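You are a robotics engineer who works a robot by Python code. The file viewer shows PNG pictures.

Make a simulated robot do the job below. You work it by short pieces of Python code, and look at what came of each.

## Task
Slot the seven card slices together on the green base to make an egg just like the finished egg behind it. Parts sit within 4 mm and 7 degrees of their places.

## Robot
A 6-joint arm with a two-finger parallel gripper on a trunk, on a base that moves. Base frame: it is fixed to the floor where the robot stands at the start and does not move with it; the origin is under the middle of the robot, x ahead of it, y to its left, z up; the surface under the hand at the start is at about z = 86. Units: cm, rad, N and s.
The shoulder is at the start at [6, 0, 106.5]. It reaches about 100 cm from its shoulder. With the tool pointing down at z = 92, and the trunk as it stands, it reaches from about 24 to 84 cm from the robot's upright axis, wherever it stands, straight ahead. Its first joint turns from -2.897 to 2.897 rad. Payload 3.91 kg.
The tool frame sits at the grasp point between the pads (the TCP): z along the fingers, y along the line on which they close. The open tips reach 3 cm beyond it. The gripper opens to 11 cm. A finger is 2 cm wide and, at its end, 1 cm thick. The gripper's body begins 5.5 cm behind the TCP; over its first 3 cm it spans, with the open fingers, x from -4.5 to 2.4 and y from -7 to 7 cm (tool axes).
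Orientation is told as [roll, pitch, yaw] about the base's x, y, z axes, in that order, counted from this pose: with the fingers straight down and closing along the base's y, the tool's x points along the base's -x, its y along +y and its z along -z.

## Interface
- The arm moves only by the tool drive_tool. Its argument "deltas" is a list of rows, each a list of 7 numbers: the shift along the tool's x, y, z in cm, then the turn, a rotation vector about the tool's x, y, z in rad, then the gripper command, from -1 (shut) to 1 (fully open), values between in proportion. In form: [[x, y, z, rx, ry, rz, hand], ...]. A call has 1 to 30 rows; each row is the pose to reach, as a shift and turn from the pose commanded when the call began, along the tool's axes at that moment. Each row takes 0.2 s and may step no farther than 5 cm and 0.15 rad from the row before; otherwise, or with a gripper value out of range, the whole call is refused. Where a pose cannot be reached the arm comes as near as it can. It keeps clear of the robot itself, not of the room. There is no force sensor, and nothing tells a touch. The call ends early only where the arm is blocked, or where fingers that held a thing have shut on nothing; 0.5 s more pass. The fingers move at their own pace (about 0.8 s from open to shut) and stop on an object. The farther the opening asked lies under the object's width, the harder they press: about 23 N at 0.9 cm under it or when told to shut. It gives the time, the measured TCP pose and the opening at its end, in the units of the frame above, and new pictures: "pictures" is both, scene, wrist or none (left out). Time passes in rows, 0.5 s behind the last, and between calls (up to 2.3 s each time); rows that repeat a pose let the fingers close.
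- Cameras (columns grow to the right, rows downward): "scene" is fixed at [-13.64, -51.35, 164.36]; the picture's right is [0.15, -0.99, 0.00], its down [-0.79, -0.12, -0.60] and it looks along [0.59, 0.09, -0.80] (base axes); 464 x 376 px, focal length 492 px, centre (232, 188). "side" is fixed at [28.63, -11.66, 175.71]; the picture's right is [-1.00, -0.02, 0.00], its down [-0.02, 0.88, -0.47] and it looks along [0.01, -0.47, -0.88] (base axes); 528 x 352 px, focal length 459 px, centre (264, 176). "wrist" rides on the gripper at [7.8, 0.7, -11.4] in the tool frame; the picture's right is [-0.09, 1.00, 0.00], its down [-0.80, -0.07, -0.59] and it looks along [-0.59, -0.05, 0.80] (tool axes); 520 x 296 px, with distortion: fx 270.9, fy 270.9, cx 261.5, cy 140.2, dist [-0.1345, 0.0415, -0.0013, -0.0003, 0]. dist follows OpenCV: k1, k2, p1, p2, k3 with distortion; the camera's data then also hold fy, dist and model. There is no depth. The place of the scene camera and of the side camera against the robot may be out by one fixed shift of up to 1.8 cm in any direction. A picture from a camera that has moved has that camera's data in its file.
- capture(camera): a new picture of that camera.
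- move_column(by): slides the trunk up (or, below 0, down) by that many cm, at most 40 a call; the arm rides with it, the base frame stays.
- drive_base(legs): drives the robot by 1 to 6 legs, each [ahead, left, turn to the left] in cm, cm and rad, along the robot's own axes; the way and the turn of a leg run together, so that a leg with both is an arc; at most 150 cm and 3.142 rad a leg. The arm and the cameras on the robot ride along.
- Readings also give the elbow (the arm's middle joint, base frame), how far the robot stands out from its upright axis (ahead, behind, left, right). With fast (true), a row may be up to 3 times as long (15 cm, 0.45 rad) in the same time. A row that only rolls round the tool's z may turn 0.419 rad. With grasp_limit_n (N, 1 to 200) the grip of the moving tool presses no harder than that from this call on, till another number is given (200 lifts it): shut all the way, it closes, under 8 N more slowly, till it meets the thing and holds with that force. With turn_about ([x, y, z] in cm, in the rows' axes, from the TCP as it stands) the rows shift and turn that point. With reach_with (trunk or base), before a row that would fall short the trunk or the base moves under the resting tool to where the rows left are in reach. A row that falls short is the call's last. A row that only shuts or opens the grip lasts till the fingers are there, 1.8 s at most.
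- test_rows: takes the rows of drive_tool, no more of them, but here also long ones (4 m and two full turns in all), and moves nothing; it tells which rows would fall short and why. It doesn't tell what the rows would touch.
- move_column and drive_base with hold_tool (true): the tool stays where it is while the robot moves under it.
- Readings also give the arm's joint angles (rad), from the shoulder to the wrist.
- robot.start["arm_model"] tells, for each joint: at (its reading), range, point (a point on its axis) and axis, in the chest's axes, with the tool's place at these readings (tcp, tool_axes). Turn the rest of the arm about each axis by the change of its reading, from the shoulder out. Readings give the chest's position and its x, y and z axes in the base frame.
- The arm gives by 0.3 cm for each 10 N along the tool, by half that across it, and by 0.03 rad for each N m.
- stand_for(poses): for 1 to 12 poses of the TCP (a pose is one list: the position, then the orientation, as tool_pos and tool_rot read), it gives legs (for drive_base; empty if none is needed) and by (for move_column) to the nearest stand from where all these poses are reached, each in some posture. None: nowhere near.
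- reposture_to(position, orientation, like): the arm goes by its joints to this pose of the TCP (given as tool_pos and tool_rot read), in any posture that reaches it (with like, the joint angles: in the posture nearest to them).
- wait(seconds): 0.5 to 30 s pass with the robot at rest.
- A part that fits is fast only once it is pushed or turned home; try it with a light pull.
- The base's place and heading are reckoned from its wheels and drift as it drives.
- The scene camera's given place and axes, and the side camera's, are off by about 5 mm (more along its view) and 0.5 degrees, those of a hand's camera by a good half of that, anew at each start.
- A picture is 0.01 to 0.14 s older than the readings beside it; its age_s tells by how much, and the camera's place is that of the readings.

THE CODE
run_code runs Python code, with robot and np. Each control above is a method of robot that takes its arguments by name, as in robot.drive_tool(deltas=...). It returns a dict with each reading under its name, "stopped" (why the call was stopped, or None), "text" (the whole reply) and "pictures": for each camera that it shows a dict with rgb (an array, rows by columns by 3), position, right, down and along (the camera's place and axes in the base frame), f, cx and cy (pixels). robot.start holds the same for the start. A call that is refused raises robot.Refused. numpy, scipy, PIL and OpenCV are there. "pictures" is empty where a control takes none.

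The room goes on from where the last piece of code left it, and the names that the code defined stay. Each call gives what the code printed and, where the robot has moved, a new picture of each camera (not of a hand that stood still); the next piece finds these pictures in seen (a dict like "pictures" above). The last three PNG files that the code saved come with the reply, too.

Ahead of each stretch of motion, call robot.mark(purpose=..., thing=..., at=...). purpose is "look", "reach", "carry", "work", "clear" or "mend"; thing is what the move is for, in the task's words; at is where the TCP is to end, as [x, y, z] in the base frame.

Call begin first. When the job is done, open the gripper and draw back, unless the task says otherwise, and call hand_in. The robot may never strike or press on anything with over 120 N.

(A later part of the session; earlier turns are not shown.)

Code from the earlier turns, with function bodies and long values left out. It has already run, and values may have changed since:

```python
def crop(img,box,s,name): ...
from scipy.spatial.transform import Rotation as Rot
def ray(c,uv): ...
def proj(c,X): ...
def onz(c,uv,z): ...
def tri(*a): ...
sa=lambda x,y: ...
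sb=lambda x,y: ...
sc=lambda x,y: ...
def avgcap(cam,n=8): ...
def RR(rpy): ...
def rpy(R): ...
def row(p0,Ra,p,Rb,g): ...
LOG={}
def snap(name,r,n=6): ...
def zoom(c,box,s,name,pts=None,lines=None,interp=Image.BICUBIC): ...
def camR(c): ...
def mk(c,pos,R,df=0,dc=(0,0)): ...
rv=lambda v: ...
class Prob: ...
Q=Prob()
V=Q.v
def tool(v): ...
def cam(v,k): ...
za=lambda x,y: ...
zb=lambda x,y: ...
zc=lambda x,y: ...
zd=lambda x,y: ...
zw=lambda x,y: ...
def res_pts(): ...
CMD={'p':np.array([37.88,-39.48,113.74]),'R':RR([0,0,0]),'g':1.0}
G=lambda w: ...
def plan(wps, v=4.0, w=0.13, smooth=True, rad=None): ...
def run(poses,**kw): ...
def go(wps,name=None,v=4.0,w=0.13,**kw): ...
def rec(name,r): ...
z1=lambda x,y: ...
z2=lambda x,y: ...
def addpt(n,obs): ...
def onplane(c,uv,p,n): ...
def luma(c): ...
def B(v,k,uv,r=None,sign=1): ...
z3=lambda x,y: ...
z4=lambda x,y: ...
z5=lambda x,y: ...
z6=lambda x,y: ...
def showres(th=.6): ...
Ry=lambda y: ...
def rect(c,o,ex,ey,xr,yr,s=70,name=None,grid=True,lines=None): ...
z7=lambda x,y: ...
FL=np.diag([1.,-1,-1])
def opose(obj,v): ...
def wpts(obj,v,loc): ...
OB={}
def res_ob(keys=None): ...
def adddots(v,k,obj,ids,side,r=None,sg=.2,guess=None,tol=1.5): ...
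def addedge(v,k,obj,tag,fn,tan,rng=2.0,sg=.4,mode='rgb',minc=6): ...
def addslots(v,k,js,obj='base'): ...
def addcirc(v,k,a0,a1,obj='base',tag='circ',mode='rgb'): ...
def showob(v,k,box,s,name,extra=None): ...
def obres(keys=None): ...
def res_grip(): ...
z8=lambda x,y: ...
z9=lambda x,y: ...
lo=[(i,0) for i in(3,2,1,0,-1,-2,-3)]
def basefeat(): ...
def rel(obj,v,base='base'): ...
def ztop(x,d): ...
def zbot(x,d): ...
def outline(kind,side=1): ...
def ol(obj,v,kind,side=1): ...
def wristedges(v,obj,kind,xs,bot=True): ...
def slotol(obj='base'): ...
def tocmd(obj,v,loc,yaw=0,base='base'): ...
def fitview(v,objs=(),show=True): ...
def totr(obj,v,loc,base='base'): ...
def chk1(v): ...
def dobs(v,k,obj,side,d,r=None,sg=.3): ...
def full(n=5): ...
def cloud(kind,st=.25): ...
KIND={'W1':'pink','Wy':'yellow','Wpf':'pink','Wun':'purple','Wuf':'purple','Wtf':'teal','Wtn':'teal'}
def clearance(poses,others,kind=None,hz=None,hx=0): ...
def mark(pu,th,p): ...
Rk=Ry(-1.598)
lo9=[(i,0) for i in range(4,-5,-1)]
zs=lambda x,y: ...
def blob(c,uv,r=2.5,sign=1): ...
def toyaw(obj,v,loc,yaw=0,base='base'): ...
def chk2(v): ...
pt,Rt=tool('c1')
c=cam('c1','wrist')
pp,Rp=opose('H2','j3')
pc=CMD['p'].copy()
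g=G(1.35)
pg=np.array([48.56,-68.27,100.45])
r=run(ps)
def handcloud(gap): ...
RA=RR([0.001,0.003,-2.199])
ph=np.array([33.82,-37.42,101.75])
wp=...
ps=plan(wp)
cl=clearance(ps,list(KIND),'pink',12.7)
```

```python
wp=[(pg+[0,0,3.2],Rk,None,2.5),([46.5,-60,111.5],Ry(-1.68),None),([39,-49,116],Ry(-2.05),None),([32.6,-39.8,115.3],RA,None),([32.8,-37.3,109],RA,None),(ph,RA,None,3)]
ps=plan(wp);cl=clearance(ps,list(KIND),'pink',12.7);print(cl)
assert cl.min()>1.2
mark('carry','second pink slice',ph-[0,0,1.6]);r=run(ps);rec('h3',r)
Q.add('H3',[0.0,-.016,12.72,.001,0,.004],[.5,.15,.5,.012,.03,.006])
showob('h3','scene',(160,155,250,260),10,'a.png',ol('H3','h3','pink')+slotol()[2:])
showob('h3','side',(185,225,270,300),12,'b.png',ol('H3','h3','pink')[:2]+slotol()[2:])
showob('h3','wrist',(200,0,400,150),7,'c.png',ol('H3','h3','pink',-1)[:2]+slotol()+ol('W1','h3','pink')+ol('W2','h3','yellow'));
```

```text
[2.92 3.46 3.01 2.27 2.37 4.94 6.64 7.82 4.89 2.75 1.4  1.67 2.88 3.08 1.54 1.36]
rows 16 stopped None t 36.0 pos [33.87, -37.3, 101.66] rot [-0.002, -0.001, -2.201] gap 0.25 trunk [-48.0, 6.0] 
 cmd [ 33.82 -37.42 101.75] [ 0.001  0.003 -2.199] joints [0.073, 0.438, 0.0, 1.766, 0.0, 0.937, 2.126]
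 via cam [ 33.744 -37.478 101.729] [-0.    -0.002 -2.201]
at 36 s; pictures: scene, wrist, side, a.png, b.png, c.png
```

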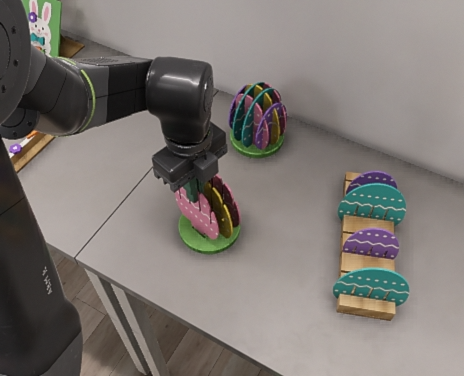

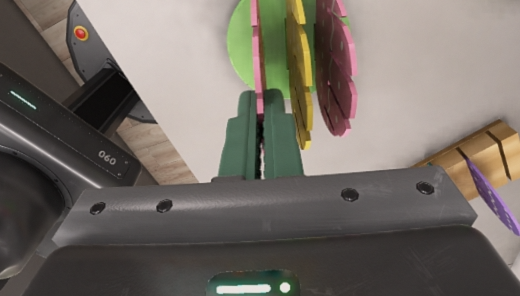

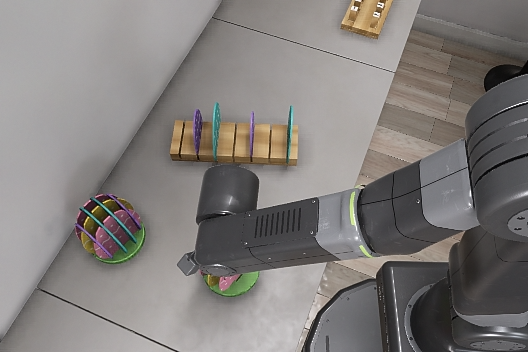

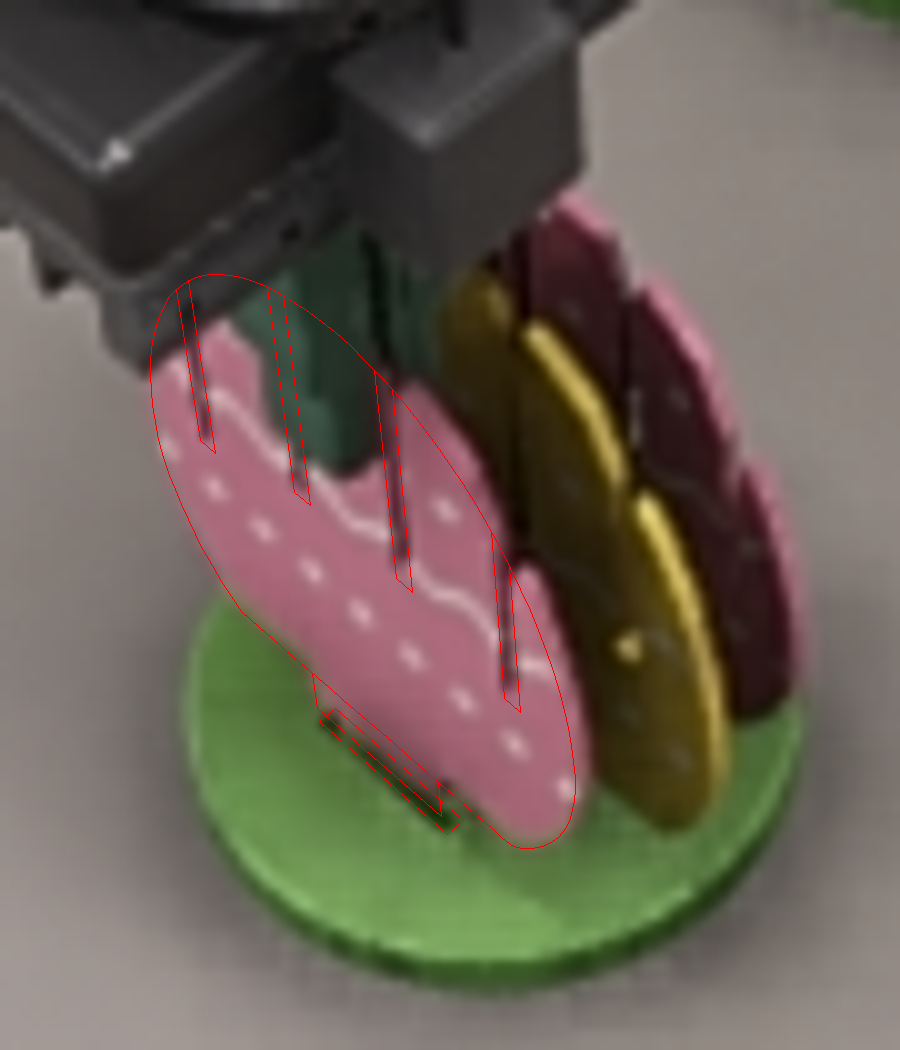

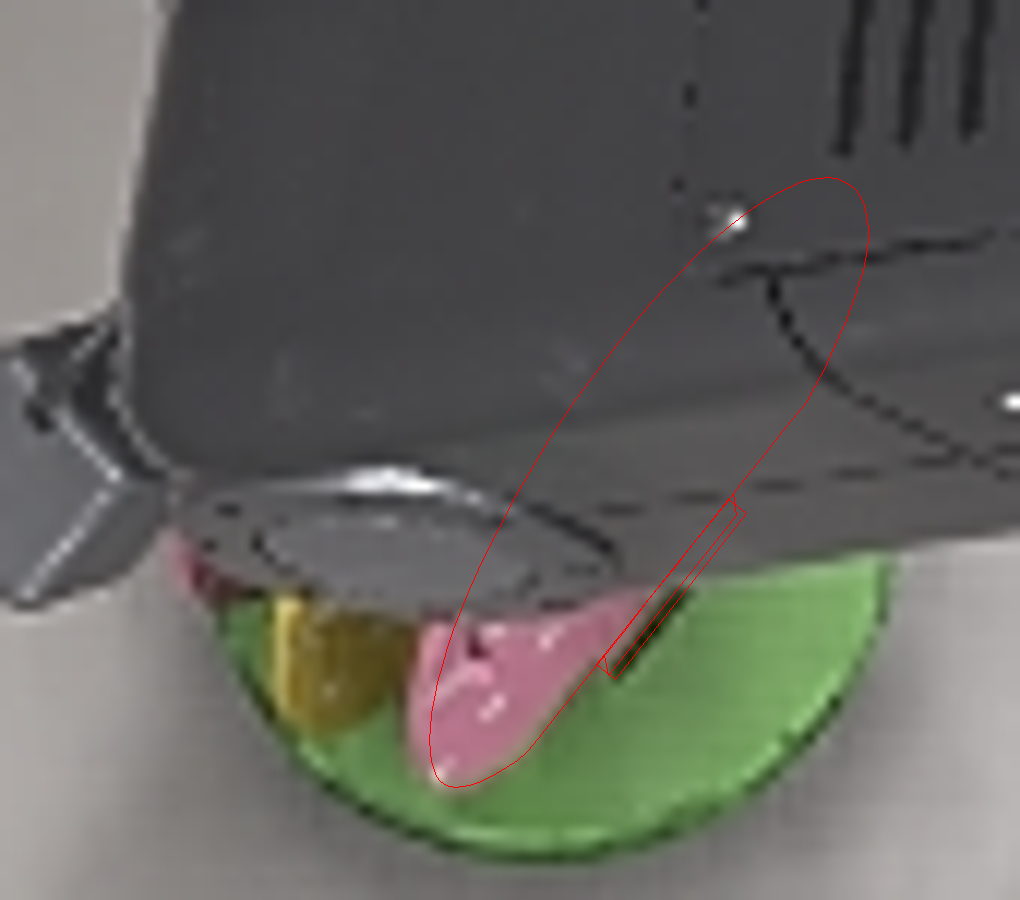

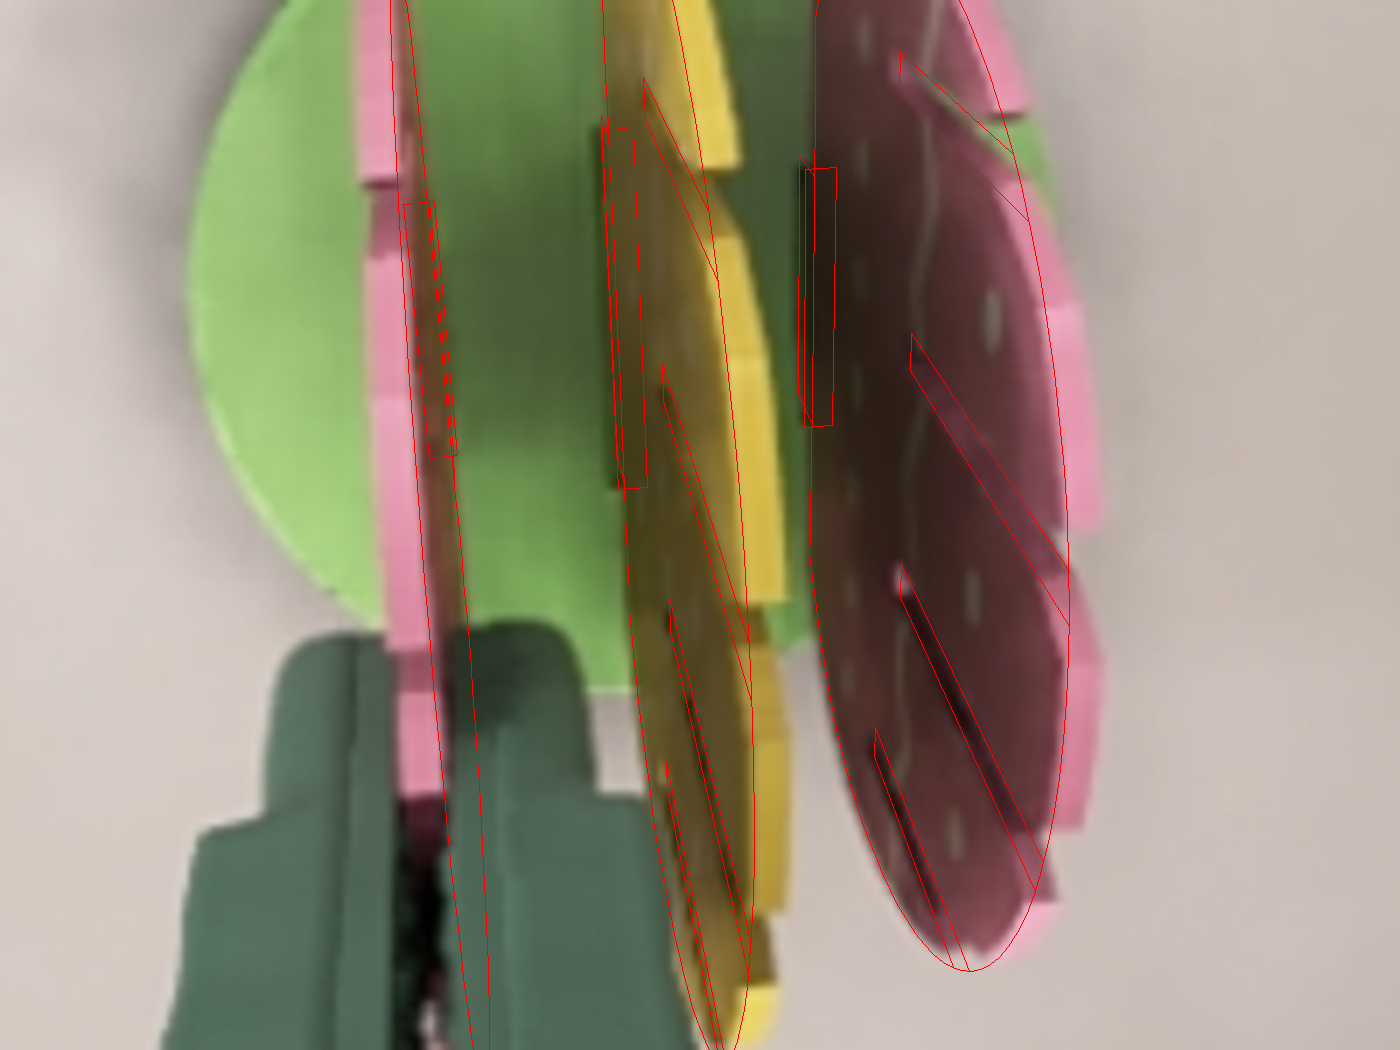

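```python
def chk3(v,objs=()):
    for it in range(2):
        adddots(v,'scene','H3',lo+[(-2,1)],1,tol=1.25-it);adddots(v,'side','H3',[(3,0)],1,r=2,tol=1-.75*it)
        if it:
            adddots(v,'wrist','W1',[(2,1),(0,1),(-2,1),(3,0),(2,0),(1,0)],1,r=4.5,tol=1.5,sg=.4)
            if objs:wristedges(v,'H3','pink',[1.9,2.2,2.5,2.8,4.4,4.7,5.0],bot=False)
        o=Q.solve(lambda:res_ob(lambda k:k[0]==v)+res_grip(),['t_'+v]+list(objs),n=8)
    print(o.cost,V['t_'+v],V['H3'],tool(v)[0]-LOG[v]['cmd']['p']);obres(lambda k:k[0]==v)
    print(rel('H3',v));showob(v,'scene',(165,165,250,258),9,'b.png');showob(v,'wrist',(220,0,380,150),6,'c.png',slotol())
chk3('h3',['H3'])
```

```text
7.083657134767889 [-0.011 -0.103 -0.029 -0.001  0.    -0.   ] [ 0.179  0.009 12.58  -0.001 -0.001  0.003] [ 0.039  0.017 -0.119]
('h3', 'scene', 'H3', 'dots') 8 mean [-0.  0.] rms 0.03
('h3', 'side', 'H3', 'dots') 1 mean [-0.02 -0.02] rms 0.02
('h3', 'wrist', 'W1', 'dots') 6 mean [0.04 0.04] rms 0.43
('h3', 'wrist', 'H3', 'topL') 7 mean 0.02 rms 0.16
(array([0.216, 2.514, 1.637]), array([0.06 , 0.071, 0.015]))
at 36 s; pictures: b.png, c.png
```

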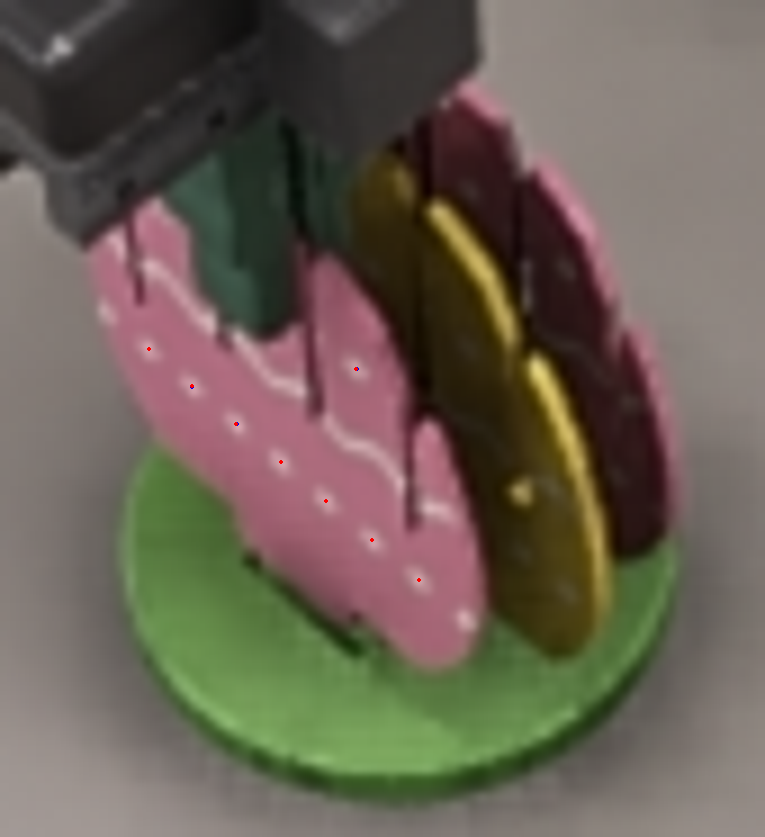

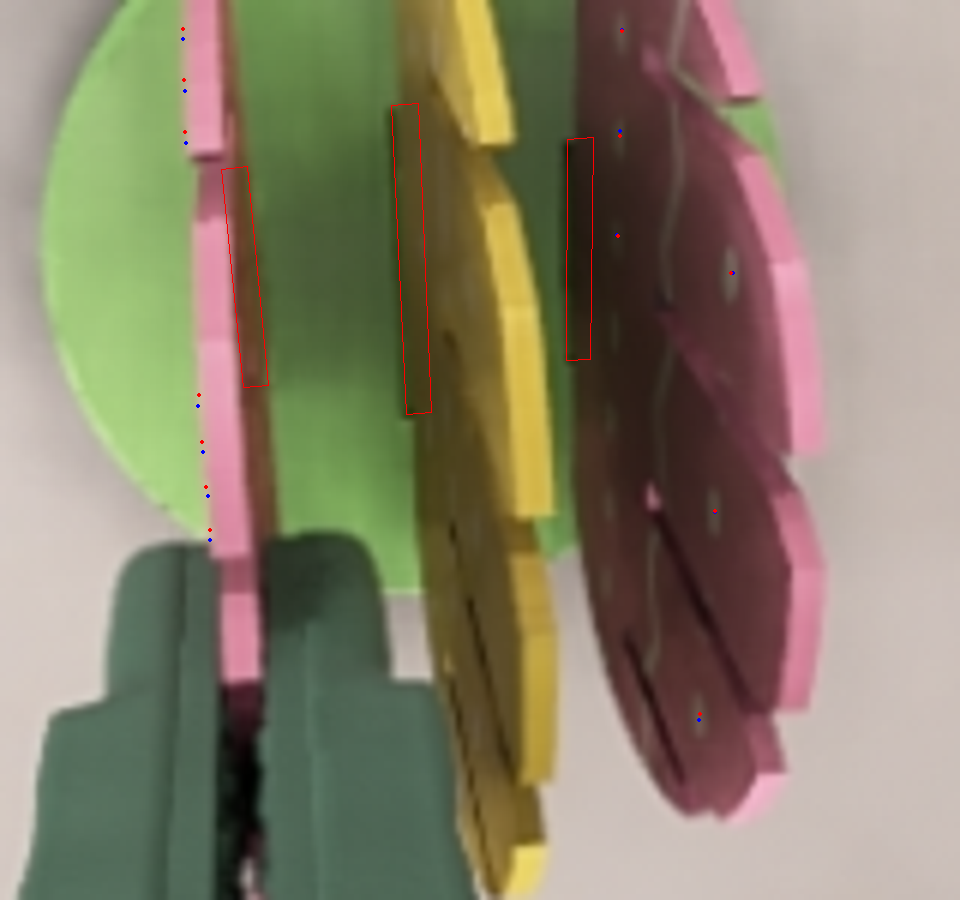

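```python
xs=np.linspace(0,5,501);loc=np.c_[xs,0*xs,ztop(xs,2.6)]
a=proj(cam('h1','wrist'),wpts('H1','h1',loc))[:,1];b=proj(cam('h3','wrist'),wpts('H3','h3',loc))[:,1]
for y1,y3 in((29,25.4),(98.3,92.9),(119.7,113.7)):i=np.argmin(abs(a-y1));print(xs[i],b[i],y3)
r=go([(totr('H3','h3',[-.04,2.57,1.27]),None,None)],'k1',v=.3);chk3('k1')
```

```text
4.29 24.73602191445768 25.4
1.72 92.28554307078315 92.9
0.74 113.19708581751533 113.7
rows 2 stopped None t 36.9 pos [33.63, -37.44, 101.36] rot [-0.002, -0.001, -2.201] gap 0.25 trunk [-48.0, 6.0] 
 cmd [ 33.625 -37.594 101.383] [ 0.001  0.003 -2.199] joints [0.077, 0.442, 0.0, 1.775, 0.002, 0.927, 2.122]
 via cam [ 33.535 -37.461 101.409] [-0.002 -0.001 -2.202]
17.353913123891612 [-0.02  -0.09  -0.065 -0.001  0.     0.   ] [ 0.179  0.009 12.58  -0.001 -0.001  0.003] [-0.015  0.064 -0.088]
('k1', 'scene', 'H3', 'dots') 8 mean [-0.02  0.01] rms 0.06
('k1', 'side', 'H3', 'dots') 1 mean [ 0.02 -0.05] rms 0.04
('k1', 'wrist', 'W1', 'dots') 6 mean [-0.02  0.56] rms 1.09
(array([-0.03 ,  2.642,  1.301]), array([0.065, 0.056, 0.033]))
at 37 s; pictures: scene, wrist, side, b.png, c.png
```

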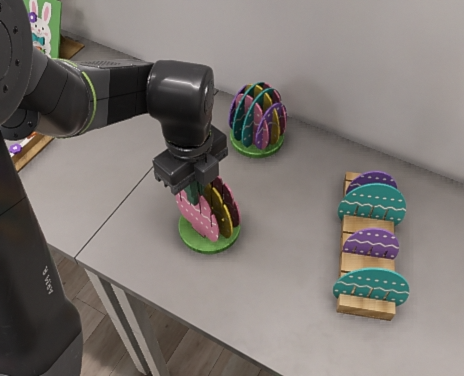

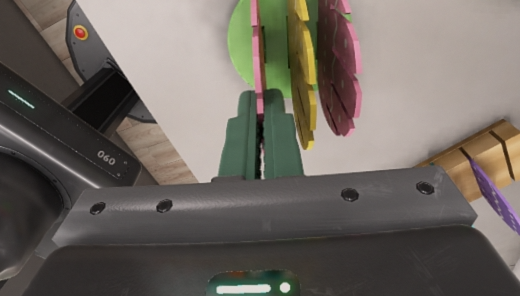

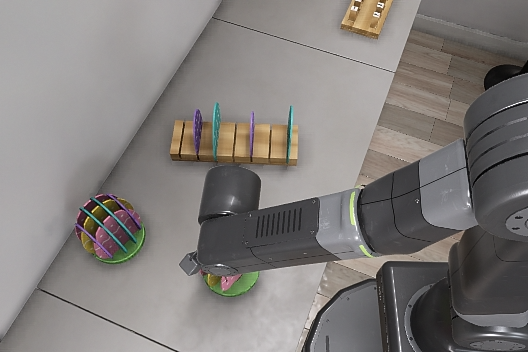

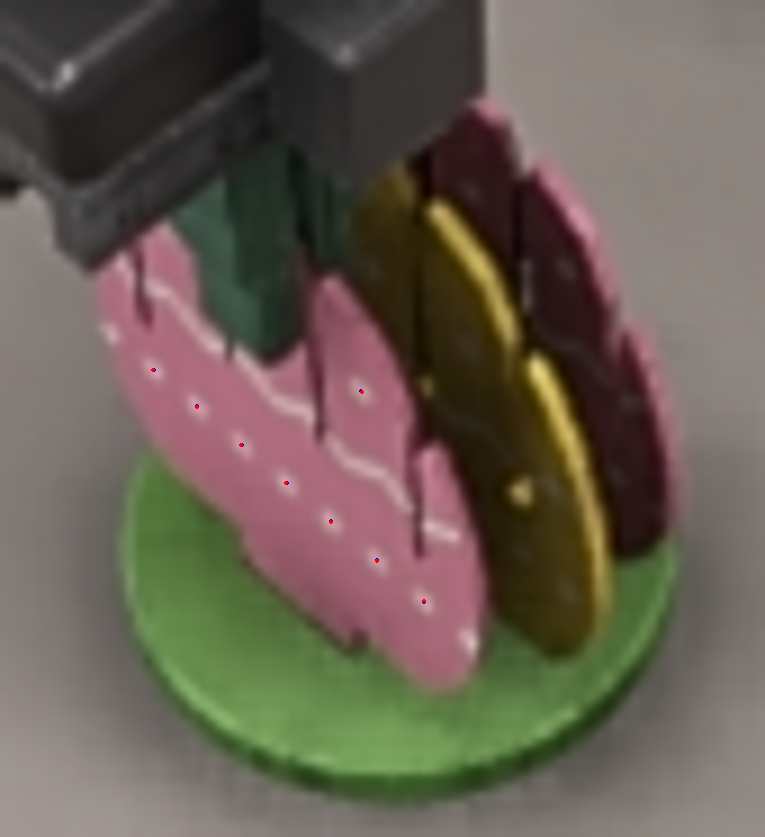

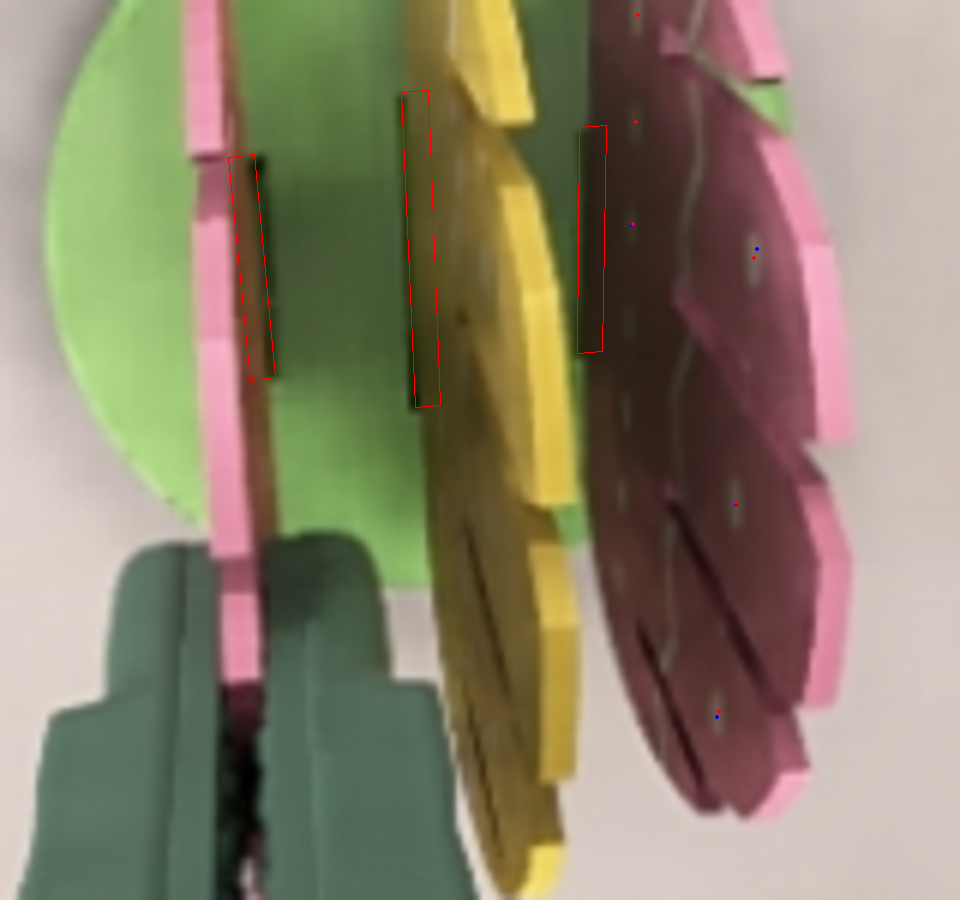

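```python
r=run([(totr('H3','k1',[.01,2.585,z]),CMD['R'],-1.) for z in(1.22,1.0,.72)]);rec('k2',r);chk3('k2')
```

```text
rows 3 stopped None t 38.0 pos [33.5, -37.67, 100.9] rot [-0.002, -0.001, -2.201] gap 0.25 trunk [-48.0, 6.0] 
 cmd [ 33.695 -37.595 100.802] [ 0.001  0.003 -2.199] joints [0.079, 0.452, 0.0, 1.778, 0.002, 0.911, 2.121]
 via cam [ 33.521 -37.696 100.729] [-0.001  0.    -2.201]
19.317995816454882 [ 0.141  0.062 -0.077  0.    -0.001  0.   ] [ 0.179  0.009 12.58  -0.001 -0.001  0.003] [-0.054 -0.012  0.021]
('k2', 'scene', 'H3', 'dots') 8 mean [0.01 0.  ] rms 0.04
('k2', 'side', 'H3', 'dots') 1 mean [ 0.05 -0.15] rms 0.12
('k2', 'wrist', 'W1', 'dots') 6 mean [0.08 0.15] rms 0.92
(array([-0.059,  2.569,  0.83 ]), array([ 0.055, -0.015,  0.029]))
at 38 s; pictures: scene, wrist, side, b.png, c.png
```

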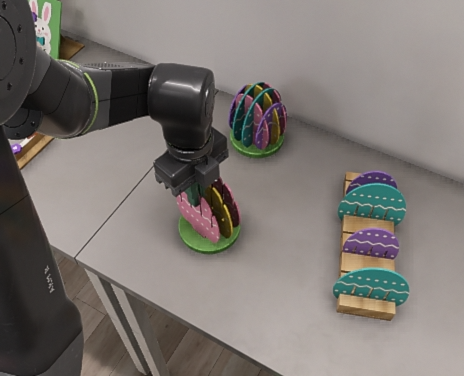

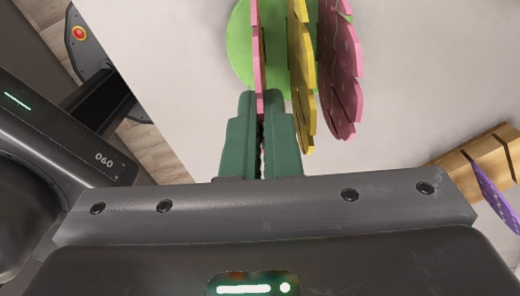

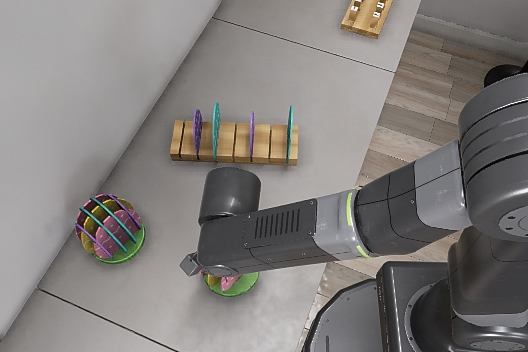

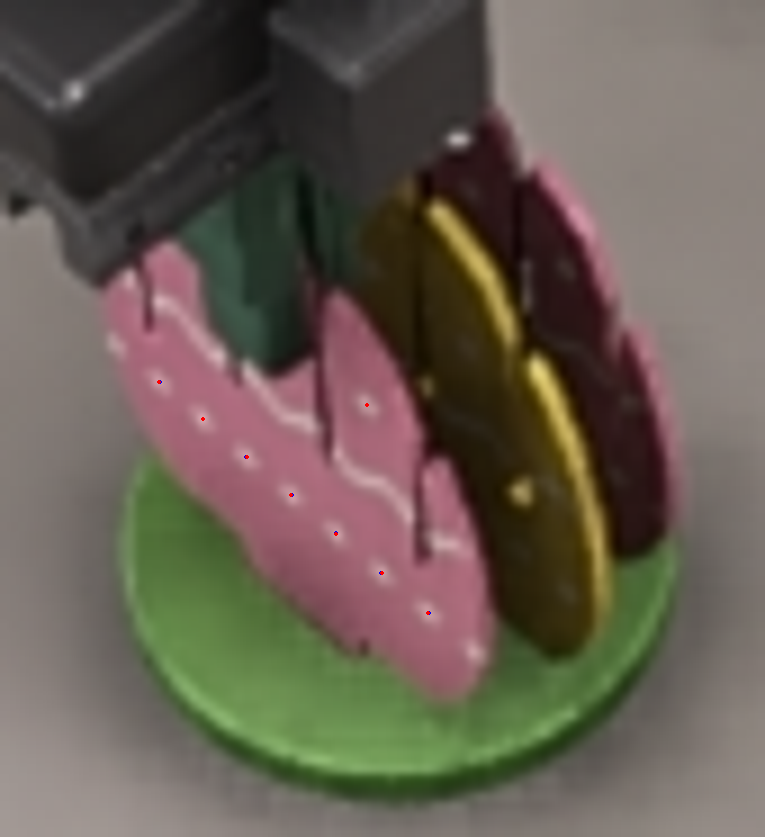

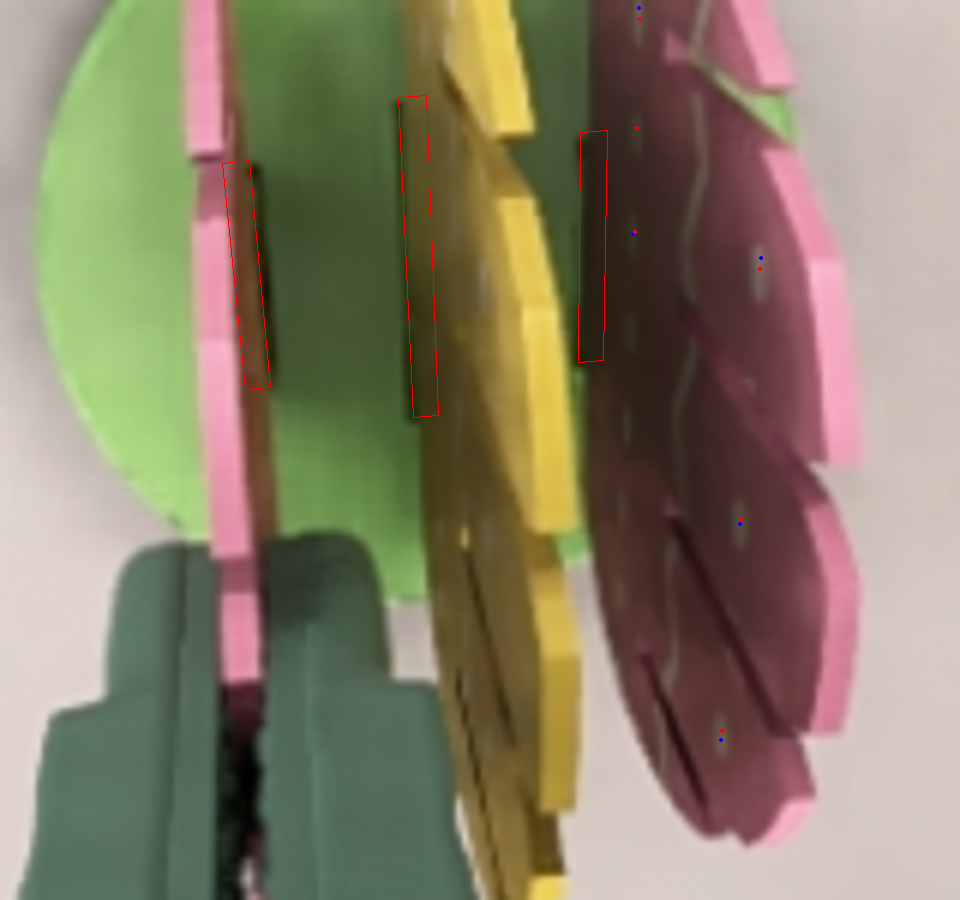

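```python
p=totr('H3','k2',[-.01,2.585,-.17]);mark('work','second pink slice',p)
r=go([(p,None,None)],'k3',v=.5);chk3('k3')
```

```text
rows 4 stopped None t 39.0 pos [33.71, -37.43, 100.01] rot [-0.002, 0.001, -2.201] gap 0.25 trunk [-48.0, 6.0] 
 cmd [ 33.711 -37.546  99.802] [ 0.001  0.003 -2.199] joints [0.079, 0.468, 0.0, 1.785, 0.003, 0.887, 2.121]
 via cam [ 33.636 -37.478 100.119] [ 0.     0.001 -2.201]
9.160103918400846 [ 0.004 -0.127 -0.066 -0.    -0.     0.   ] [ 0.179  0.009 12.58  -0.001 -0.001  0.003] [ 0.003 -0.011  0.142]
('k3', 'scene', 'H3', 'dots') 8 mean [-0.01 -0.01] rms 0.06
('k3', 'side', 'H3', 'dots') 1 mean [-0.02 -0.01] rms 0.02
('k3', 'wrist', 'W1', 'dots') 6 mean [0.05 0.18] rms 0.55
(array([ 0.043,  2.542, -0.049]), array([ 0.062, -0.098,  0.022]))
at 39 s; pictures: scene, wrist, side, b.png, c.png
```

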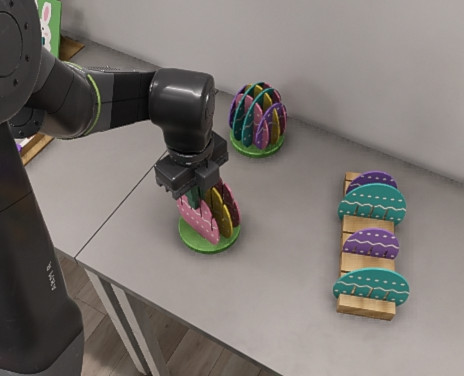

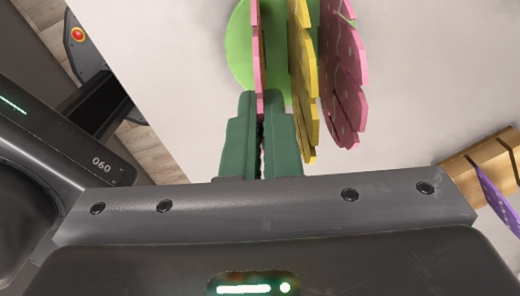

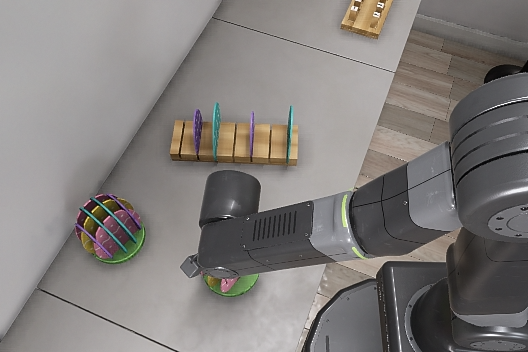

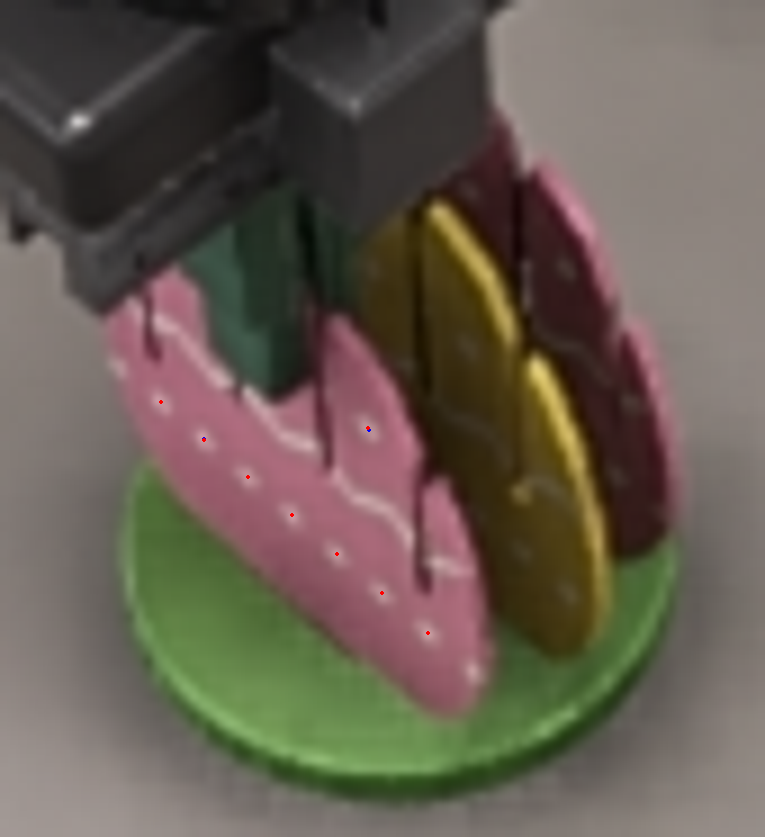

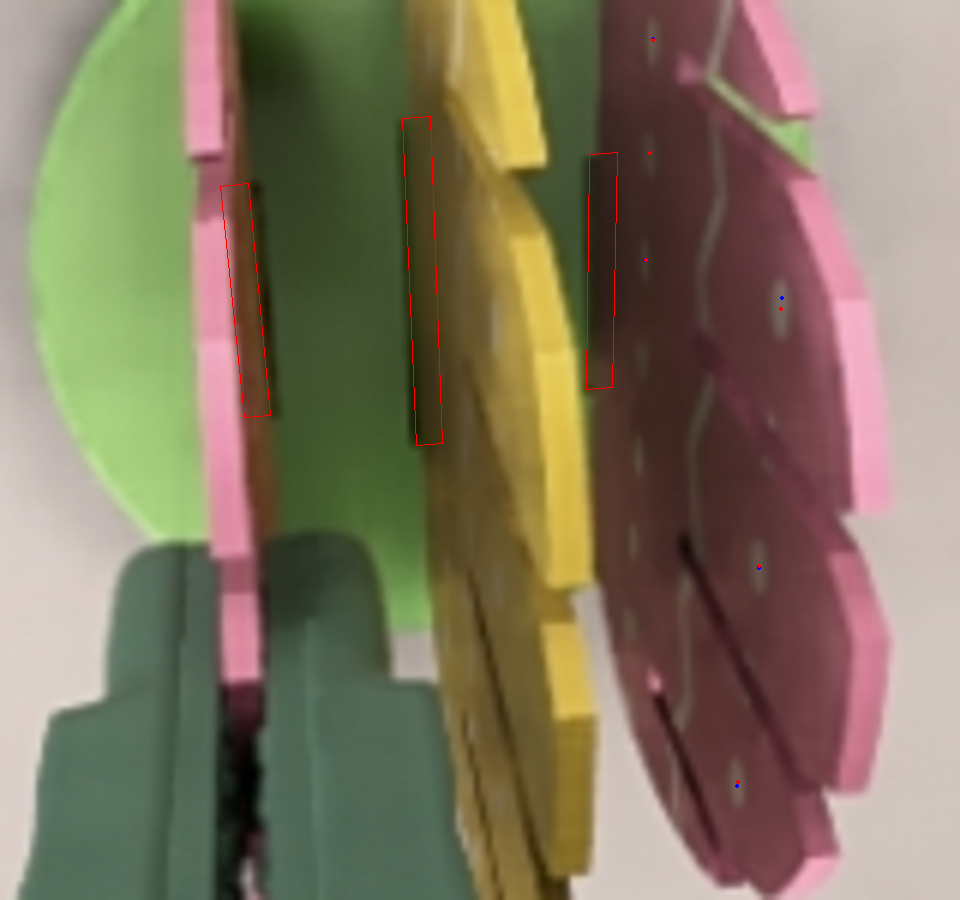

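```python
for v in('h3','k1','k2','k3'):adddots(v,'wrist','W1',[(2,1),(0,1),(2,0),(1,0)],1,r=6.5,tol=.25,sg=.5)
pp,Rp=opose('H3','k3');Q.add('W3',np.r_[pp,0,0,V['base'][3]],[.05,.05,.03,.1,.01,.02]);KIND['W3']='pink'
pc=CMD['p'].copy();mark('clear','second pink slice',pc+[0,0,6]);g=G(1.25)
r=run([(pc,CMD['R'],g)]+[(pc+[0,0,z],CMD['R'],g) for z in(1.2,4.2,6)]);rec('r3',r)
pg=wpts('Wun',None,[1.3,0,11.3])[0]+[.05,0,0];print(pg)
ps=plan([(pg+[0,2,6.5],Rk,G(2.0)),(pg+[0,0,4],Rk,None,3),(pg,Rk,None,2.0)]);cl=clearance(ps,list(KIND));print(cl)
assert cl.min()>.6 and r['finger_gap']>1
mark('reach','first purple slice',pg);r=run(ps);rec('a4',r)
showob('r3','scene',(175,160,250,255),9,'b.png',ol('W3','r3','pink'));
showob('a4','wrist',(60,0,460,180),3.8,'a.png',ol('Wun','a4','purple')[:1]+ol('Wtn','a4','teal',-1)+ol('Wtf','a4','teal'));
```

```text
rows 4 stopped None t 40.7 pos [33.73, -37.46, 105.75] rot [-0.002, 0.001, -2.201] gap 1.24 trunk [-48.0, 6.0] 
 cmd [ 33.711 -37.546 105.802] [ 0.001  0.003 -2.199] joints [0.079, 0.368, 0.0, 1.716, 0.002, 1.056, 2.119]
 via cam [ 33.517 -37.66  105.718] [-0.001  0.002 -2.202]
[ 32.542 -66.548  97.941]
[2.33 2.5  3.79 6.31 9.46 7.44 5.02 2.8  1.07 0.95 0.95]
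rows 11 stopped None t 43.4 pos [32.48, -66.56, 97.9] rot [0.0, 0.001, -1.599] gap 1.93 trunk [-48.0, 6.0] 
 cmd [ 32.542 -66.548  97.941] [ 0.     0.    -1.598] joints [0.672, 0.744, 0.0, 1.375, 0.0, 1.019, 0.925]
 via cam [ 32.294 -66.589  97.961] [ 0.    -0.003 -1.598]
at 43 s; pictures: scene, wrist, side, b.png, a.png
```

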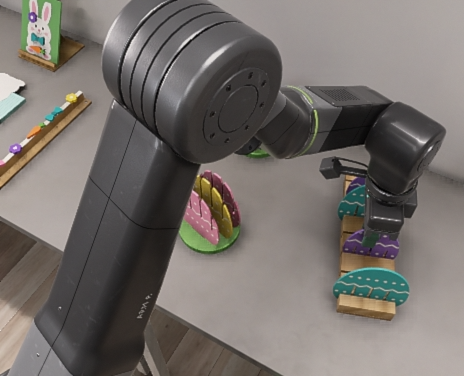

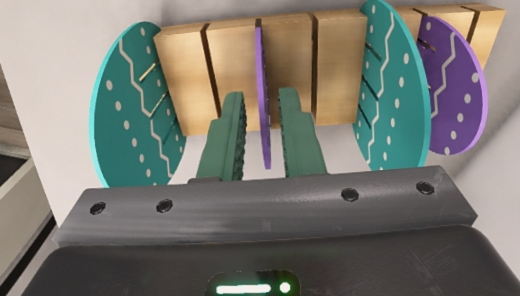

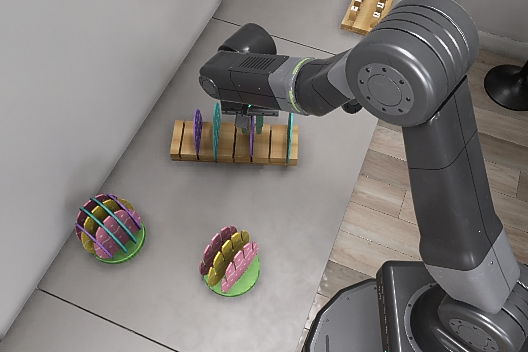

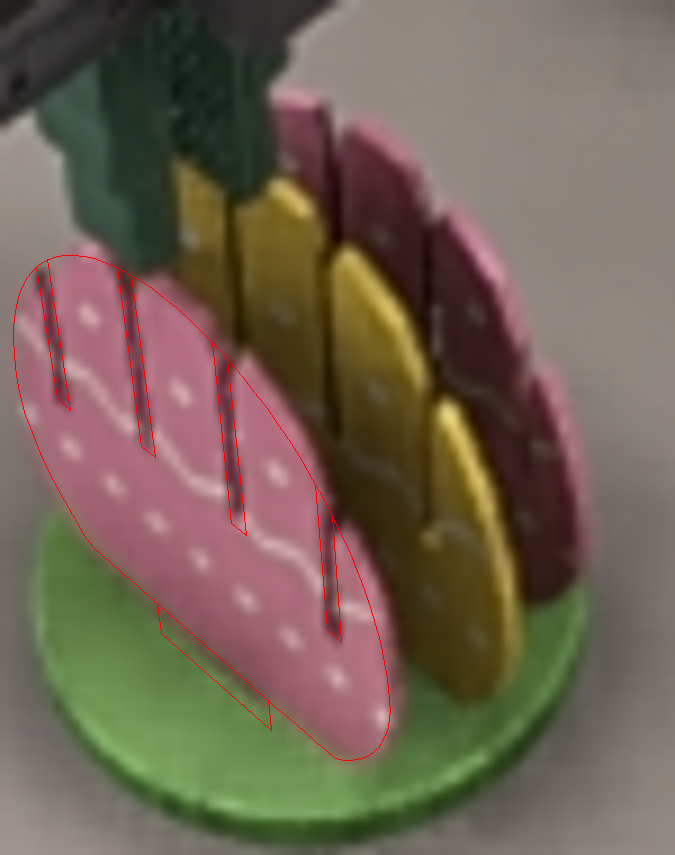

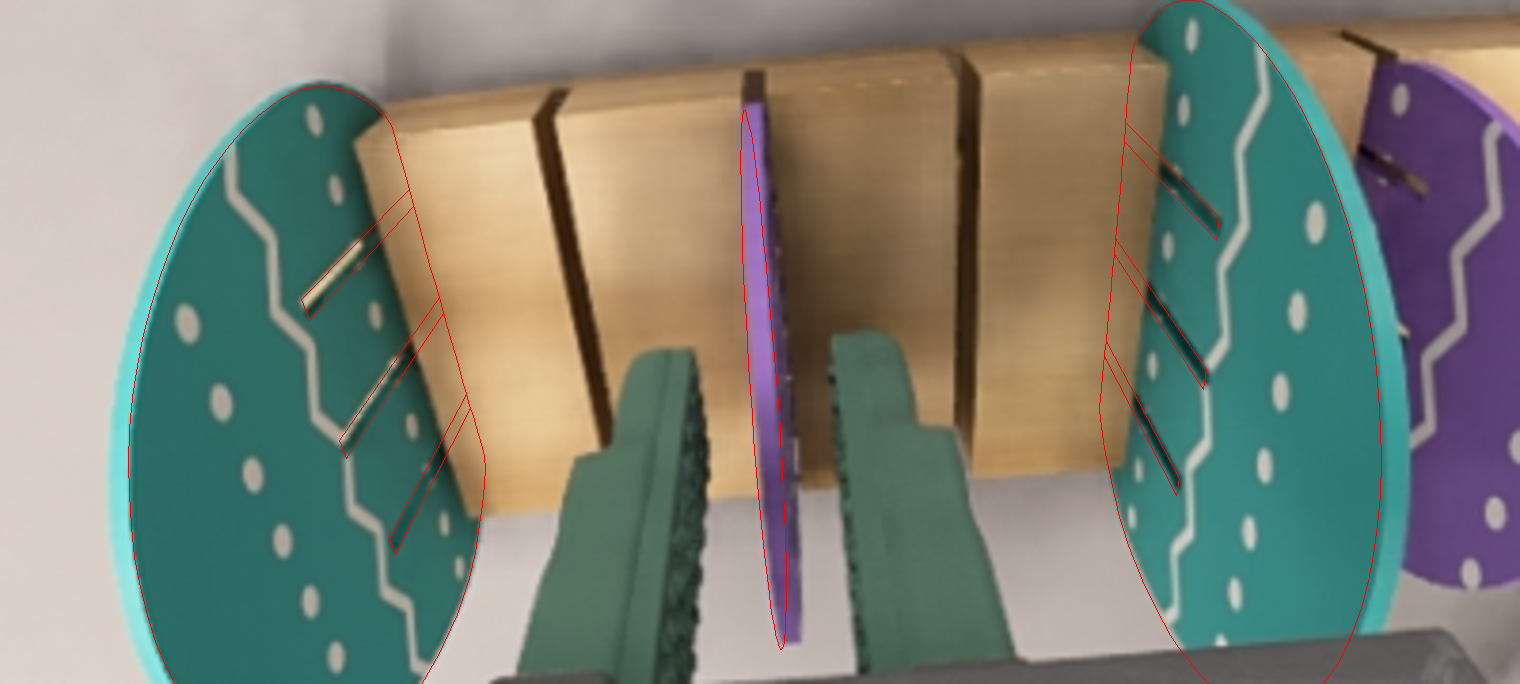

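```python
def tealdots(v,obj,side,up=range(3,-2,-1),low=(4,3,1,-1,-3)):
    adddots(v,'wrist',obj,[(i,1) for i in up],side,r=7.5,tol=1,sg=.3);OB[(v,'wrist',obj,'up')]=OB.pop((v,'wrist',obj,'dots'))
    adddots(v,'wrist',obj,[(i,0) for i in low],side,r=4.5,tol=1,sg=.5)
def intool(obj,v):
    p,R=tool(v);q,Rq=opose(obj,v);return R.T@(q-p),Rot.from_matrix(FL@R.T@Rq).as_rotvec(),Rq.T@(p+R[:,2]*2-q)
tealdots('a4','Wtn',-1,low=(4,3,1,-1));tealdots('a4','Wtf',1,low=(4,3))
adddots('r3','scene','W3',lo+[(2,1),(0,1),(-2,1)],1,tol=.75);adddots('a4','side','W3',lo+[(2,1),(0,1),(-2,1)],1,r=2,tol=.5)
adddots('r2','scene','W2',lo9+[(2,1),(0,1),(-2,1)],1,tol=.75);adddots('g3','side','W2',lo9+[(2,1),(0,1),(-2,1)],1,r=2,tol=.5)
full(4);obres(lambda k:k[0] in('a4','r3','r2','g3'))
print(intool('Wun','a4'))
for w_ in('W1','W2','W3'):print(w_,rel(w_,None))
for n in V:
    if n[0] in 'Wbc':print(n,V[n])
```

```text
cost 114.00568685122172 1413 308
('a4', 'wrist', 'Wtn', 'up') 5 mean [0.   0.01] rms 0.06
('a4', 'wrist', 'Wtn', 'dots') 4 mean [0.07 0.02] rms 0.09
('a4', 'wrist', 'Wtf', 'up') 5 mean [ 0.   -0.01] rms 0.08
('a4', 'wrist', 'Wtf', 'dots') 2 mean [-0.18  0.03] rms 0.14
('r3', 'scene', 'W3', 'dots') 10 mean [0.01 0.01] rms 0.03
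('a4', 'side', 'W3', 'dots') 10 mean [-0.02  0.  ] rms 0.06
('r2', 'scene', 'W2', 'dots') 12 mean [-0.01  0.  ] rms 0.06
('g3', 'side', 'W2', 'dots') 12 mean [-0. -0.] rms 0.12
(array([-1.31 ,  0.059, 11.278]), array([-0.002,  0.003, -0.   ]), array([1.286, 0.044, 9.281]))
W1 (array([-0.036, -2.657, -0.03 ]), array([ 0.047, -0.067, -0.141]))
W2 (array([-0.009, -0.057,  0.002]), array([-0.085,  0.11 , -0.309]))
W3 (array([ 0.034,  2.552, -0.038]), array([-0.044, -0.009, -0.074]))
c_scene [ 0.028 -0.368  0.293  0.    -0.006  0.006]
c_side [ 0.322 -0.032  0.002 -0.     0.     0.   ]
c_wrist [ 0.005 -0.175  0.358 -0.001 -0.001  0.004]
base [ 35.839 -38.907  87.413   0.944]
bgeo [6.    2.438 1.741 0.2   2.587]
Wtn [ 24.483 -67.633  86.605  -0.028   0.      1.544]
W1 [ 37.971 -40.495  87.383   0.001  -0.001   0.942]
Wy [ 36.498 -67.926  87.84    0.026   0.      1.544]
Wpf [ 48.505 -68.254  87.755   0.028  -0.002   1.545]
Wun [ 32.479 -67.853  86.624  -0.001   0.002   1.543]
Wuf [ 44.467 -68.15   86.6    -0.001  -0.002   1.546]
Wtf [ 40.456 -68.061  86.638  -0.03    0.001   1.543]
W2 [ 35.88  -38.949  87.416  -0.001   0.002   0.939]
W3 [ 33.792 -37.383  87.376  -0.001  -0.      0.943]
at 43 s; pictures: none, as the robot has not moved
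```

```python
r=run([(CMD['p'],CMD['R'],-1.)]);assert .15<r['finger_gap']<.4
KIND.pop('Wun');YC=-.054
RB=RR([0.001,0.002,-.629]);ph=wpts('base',None,[3.9,YC+1.3,11.4+11.28])[0];print(ph)
wp=[(pg+[0,0,3.4],Rk,None,2.5),([32.9,-59,108.5],Ry(-1.5),None),([34.8,-46,113.5],Ry(-.95),None),(ph+[0,0,2.6],RB,None),(ph,RB,None,2)]
ps=plan(wp);cl=clearance(ps,list(KIND),'purple',11.28,-1.3);print(cl)
assert cl[:-2].min()>.9
mark('carry','first purple slice',ph-[0,0,11.4]);r=run(ps);rec('h4',r)
Q.add('H4',[-1.3,-.01,11.28,.001,0.003,.004],[.15,.15,.15,.012,.03,.006])
def egg(v,side=1):return [l for w_ in KIND if w_[1].isdigit() for l in ol(w_,v,KIND[w_],side)[:1]]
showob('h4','scene',(165,115,255,245),9,'a.png',ol('H4','h4','purple'))
showob('h4','side',(175,205,275,300),10,'b.png',ol('H4','h4','purple',-1)[:1])
showob('h4','wrist',(150,0,350,150),7,'c.png',ol('H4','h4','purple',-1)[:1]+egg('h4'));
```

```text
rows 1 stopped None t 44.7 pos [32.46, -66.52, 97.93] rot [0.0, 0.003, -1.599] gap 0.22 trunk [-48.0, 6.0] 
 cmd [ 32.542 -66.548  97.941] [ 0.     0.    -1.598] joints [0.672, 0.744, 0.0, 1.377, 0.0, 1.021, 0.927]
[ 37.117 -35.018 110.093]
[4.39 5.87 6.35 7.05 6.85 6.97 7.91 6.57 5.3  2.85 1.66 1.81 1.3  0.64]
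rows 14 stopped None t 48.5 pos [37.11, -34.93, 109.98] rot [0.002, 0.002, -0.632] gap 0.22 trunk [-48.0, 6.0] 
 cmd [ 37.117 -35.018 110.093] [ 0.001  0.002 -0.629] joints [0.012, 0.37, 0.0, 1.574, 0.002, 1.197, 0.618]
 via cam [ 36.997 -34.931 110.148] [ 0.003  0.003 -0.631]
at 49 s; pictures: scene, wrist, side, a.png, b.png, c.png
```

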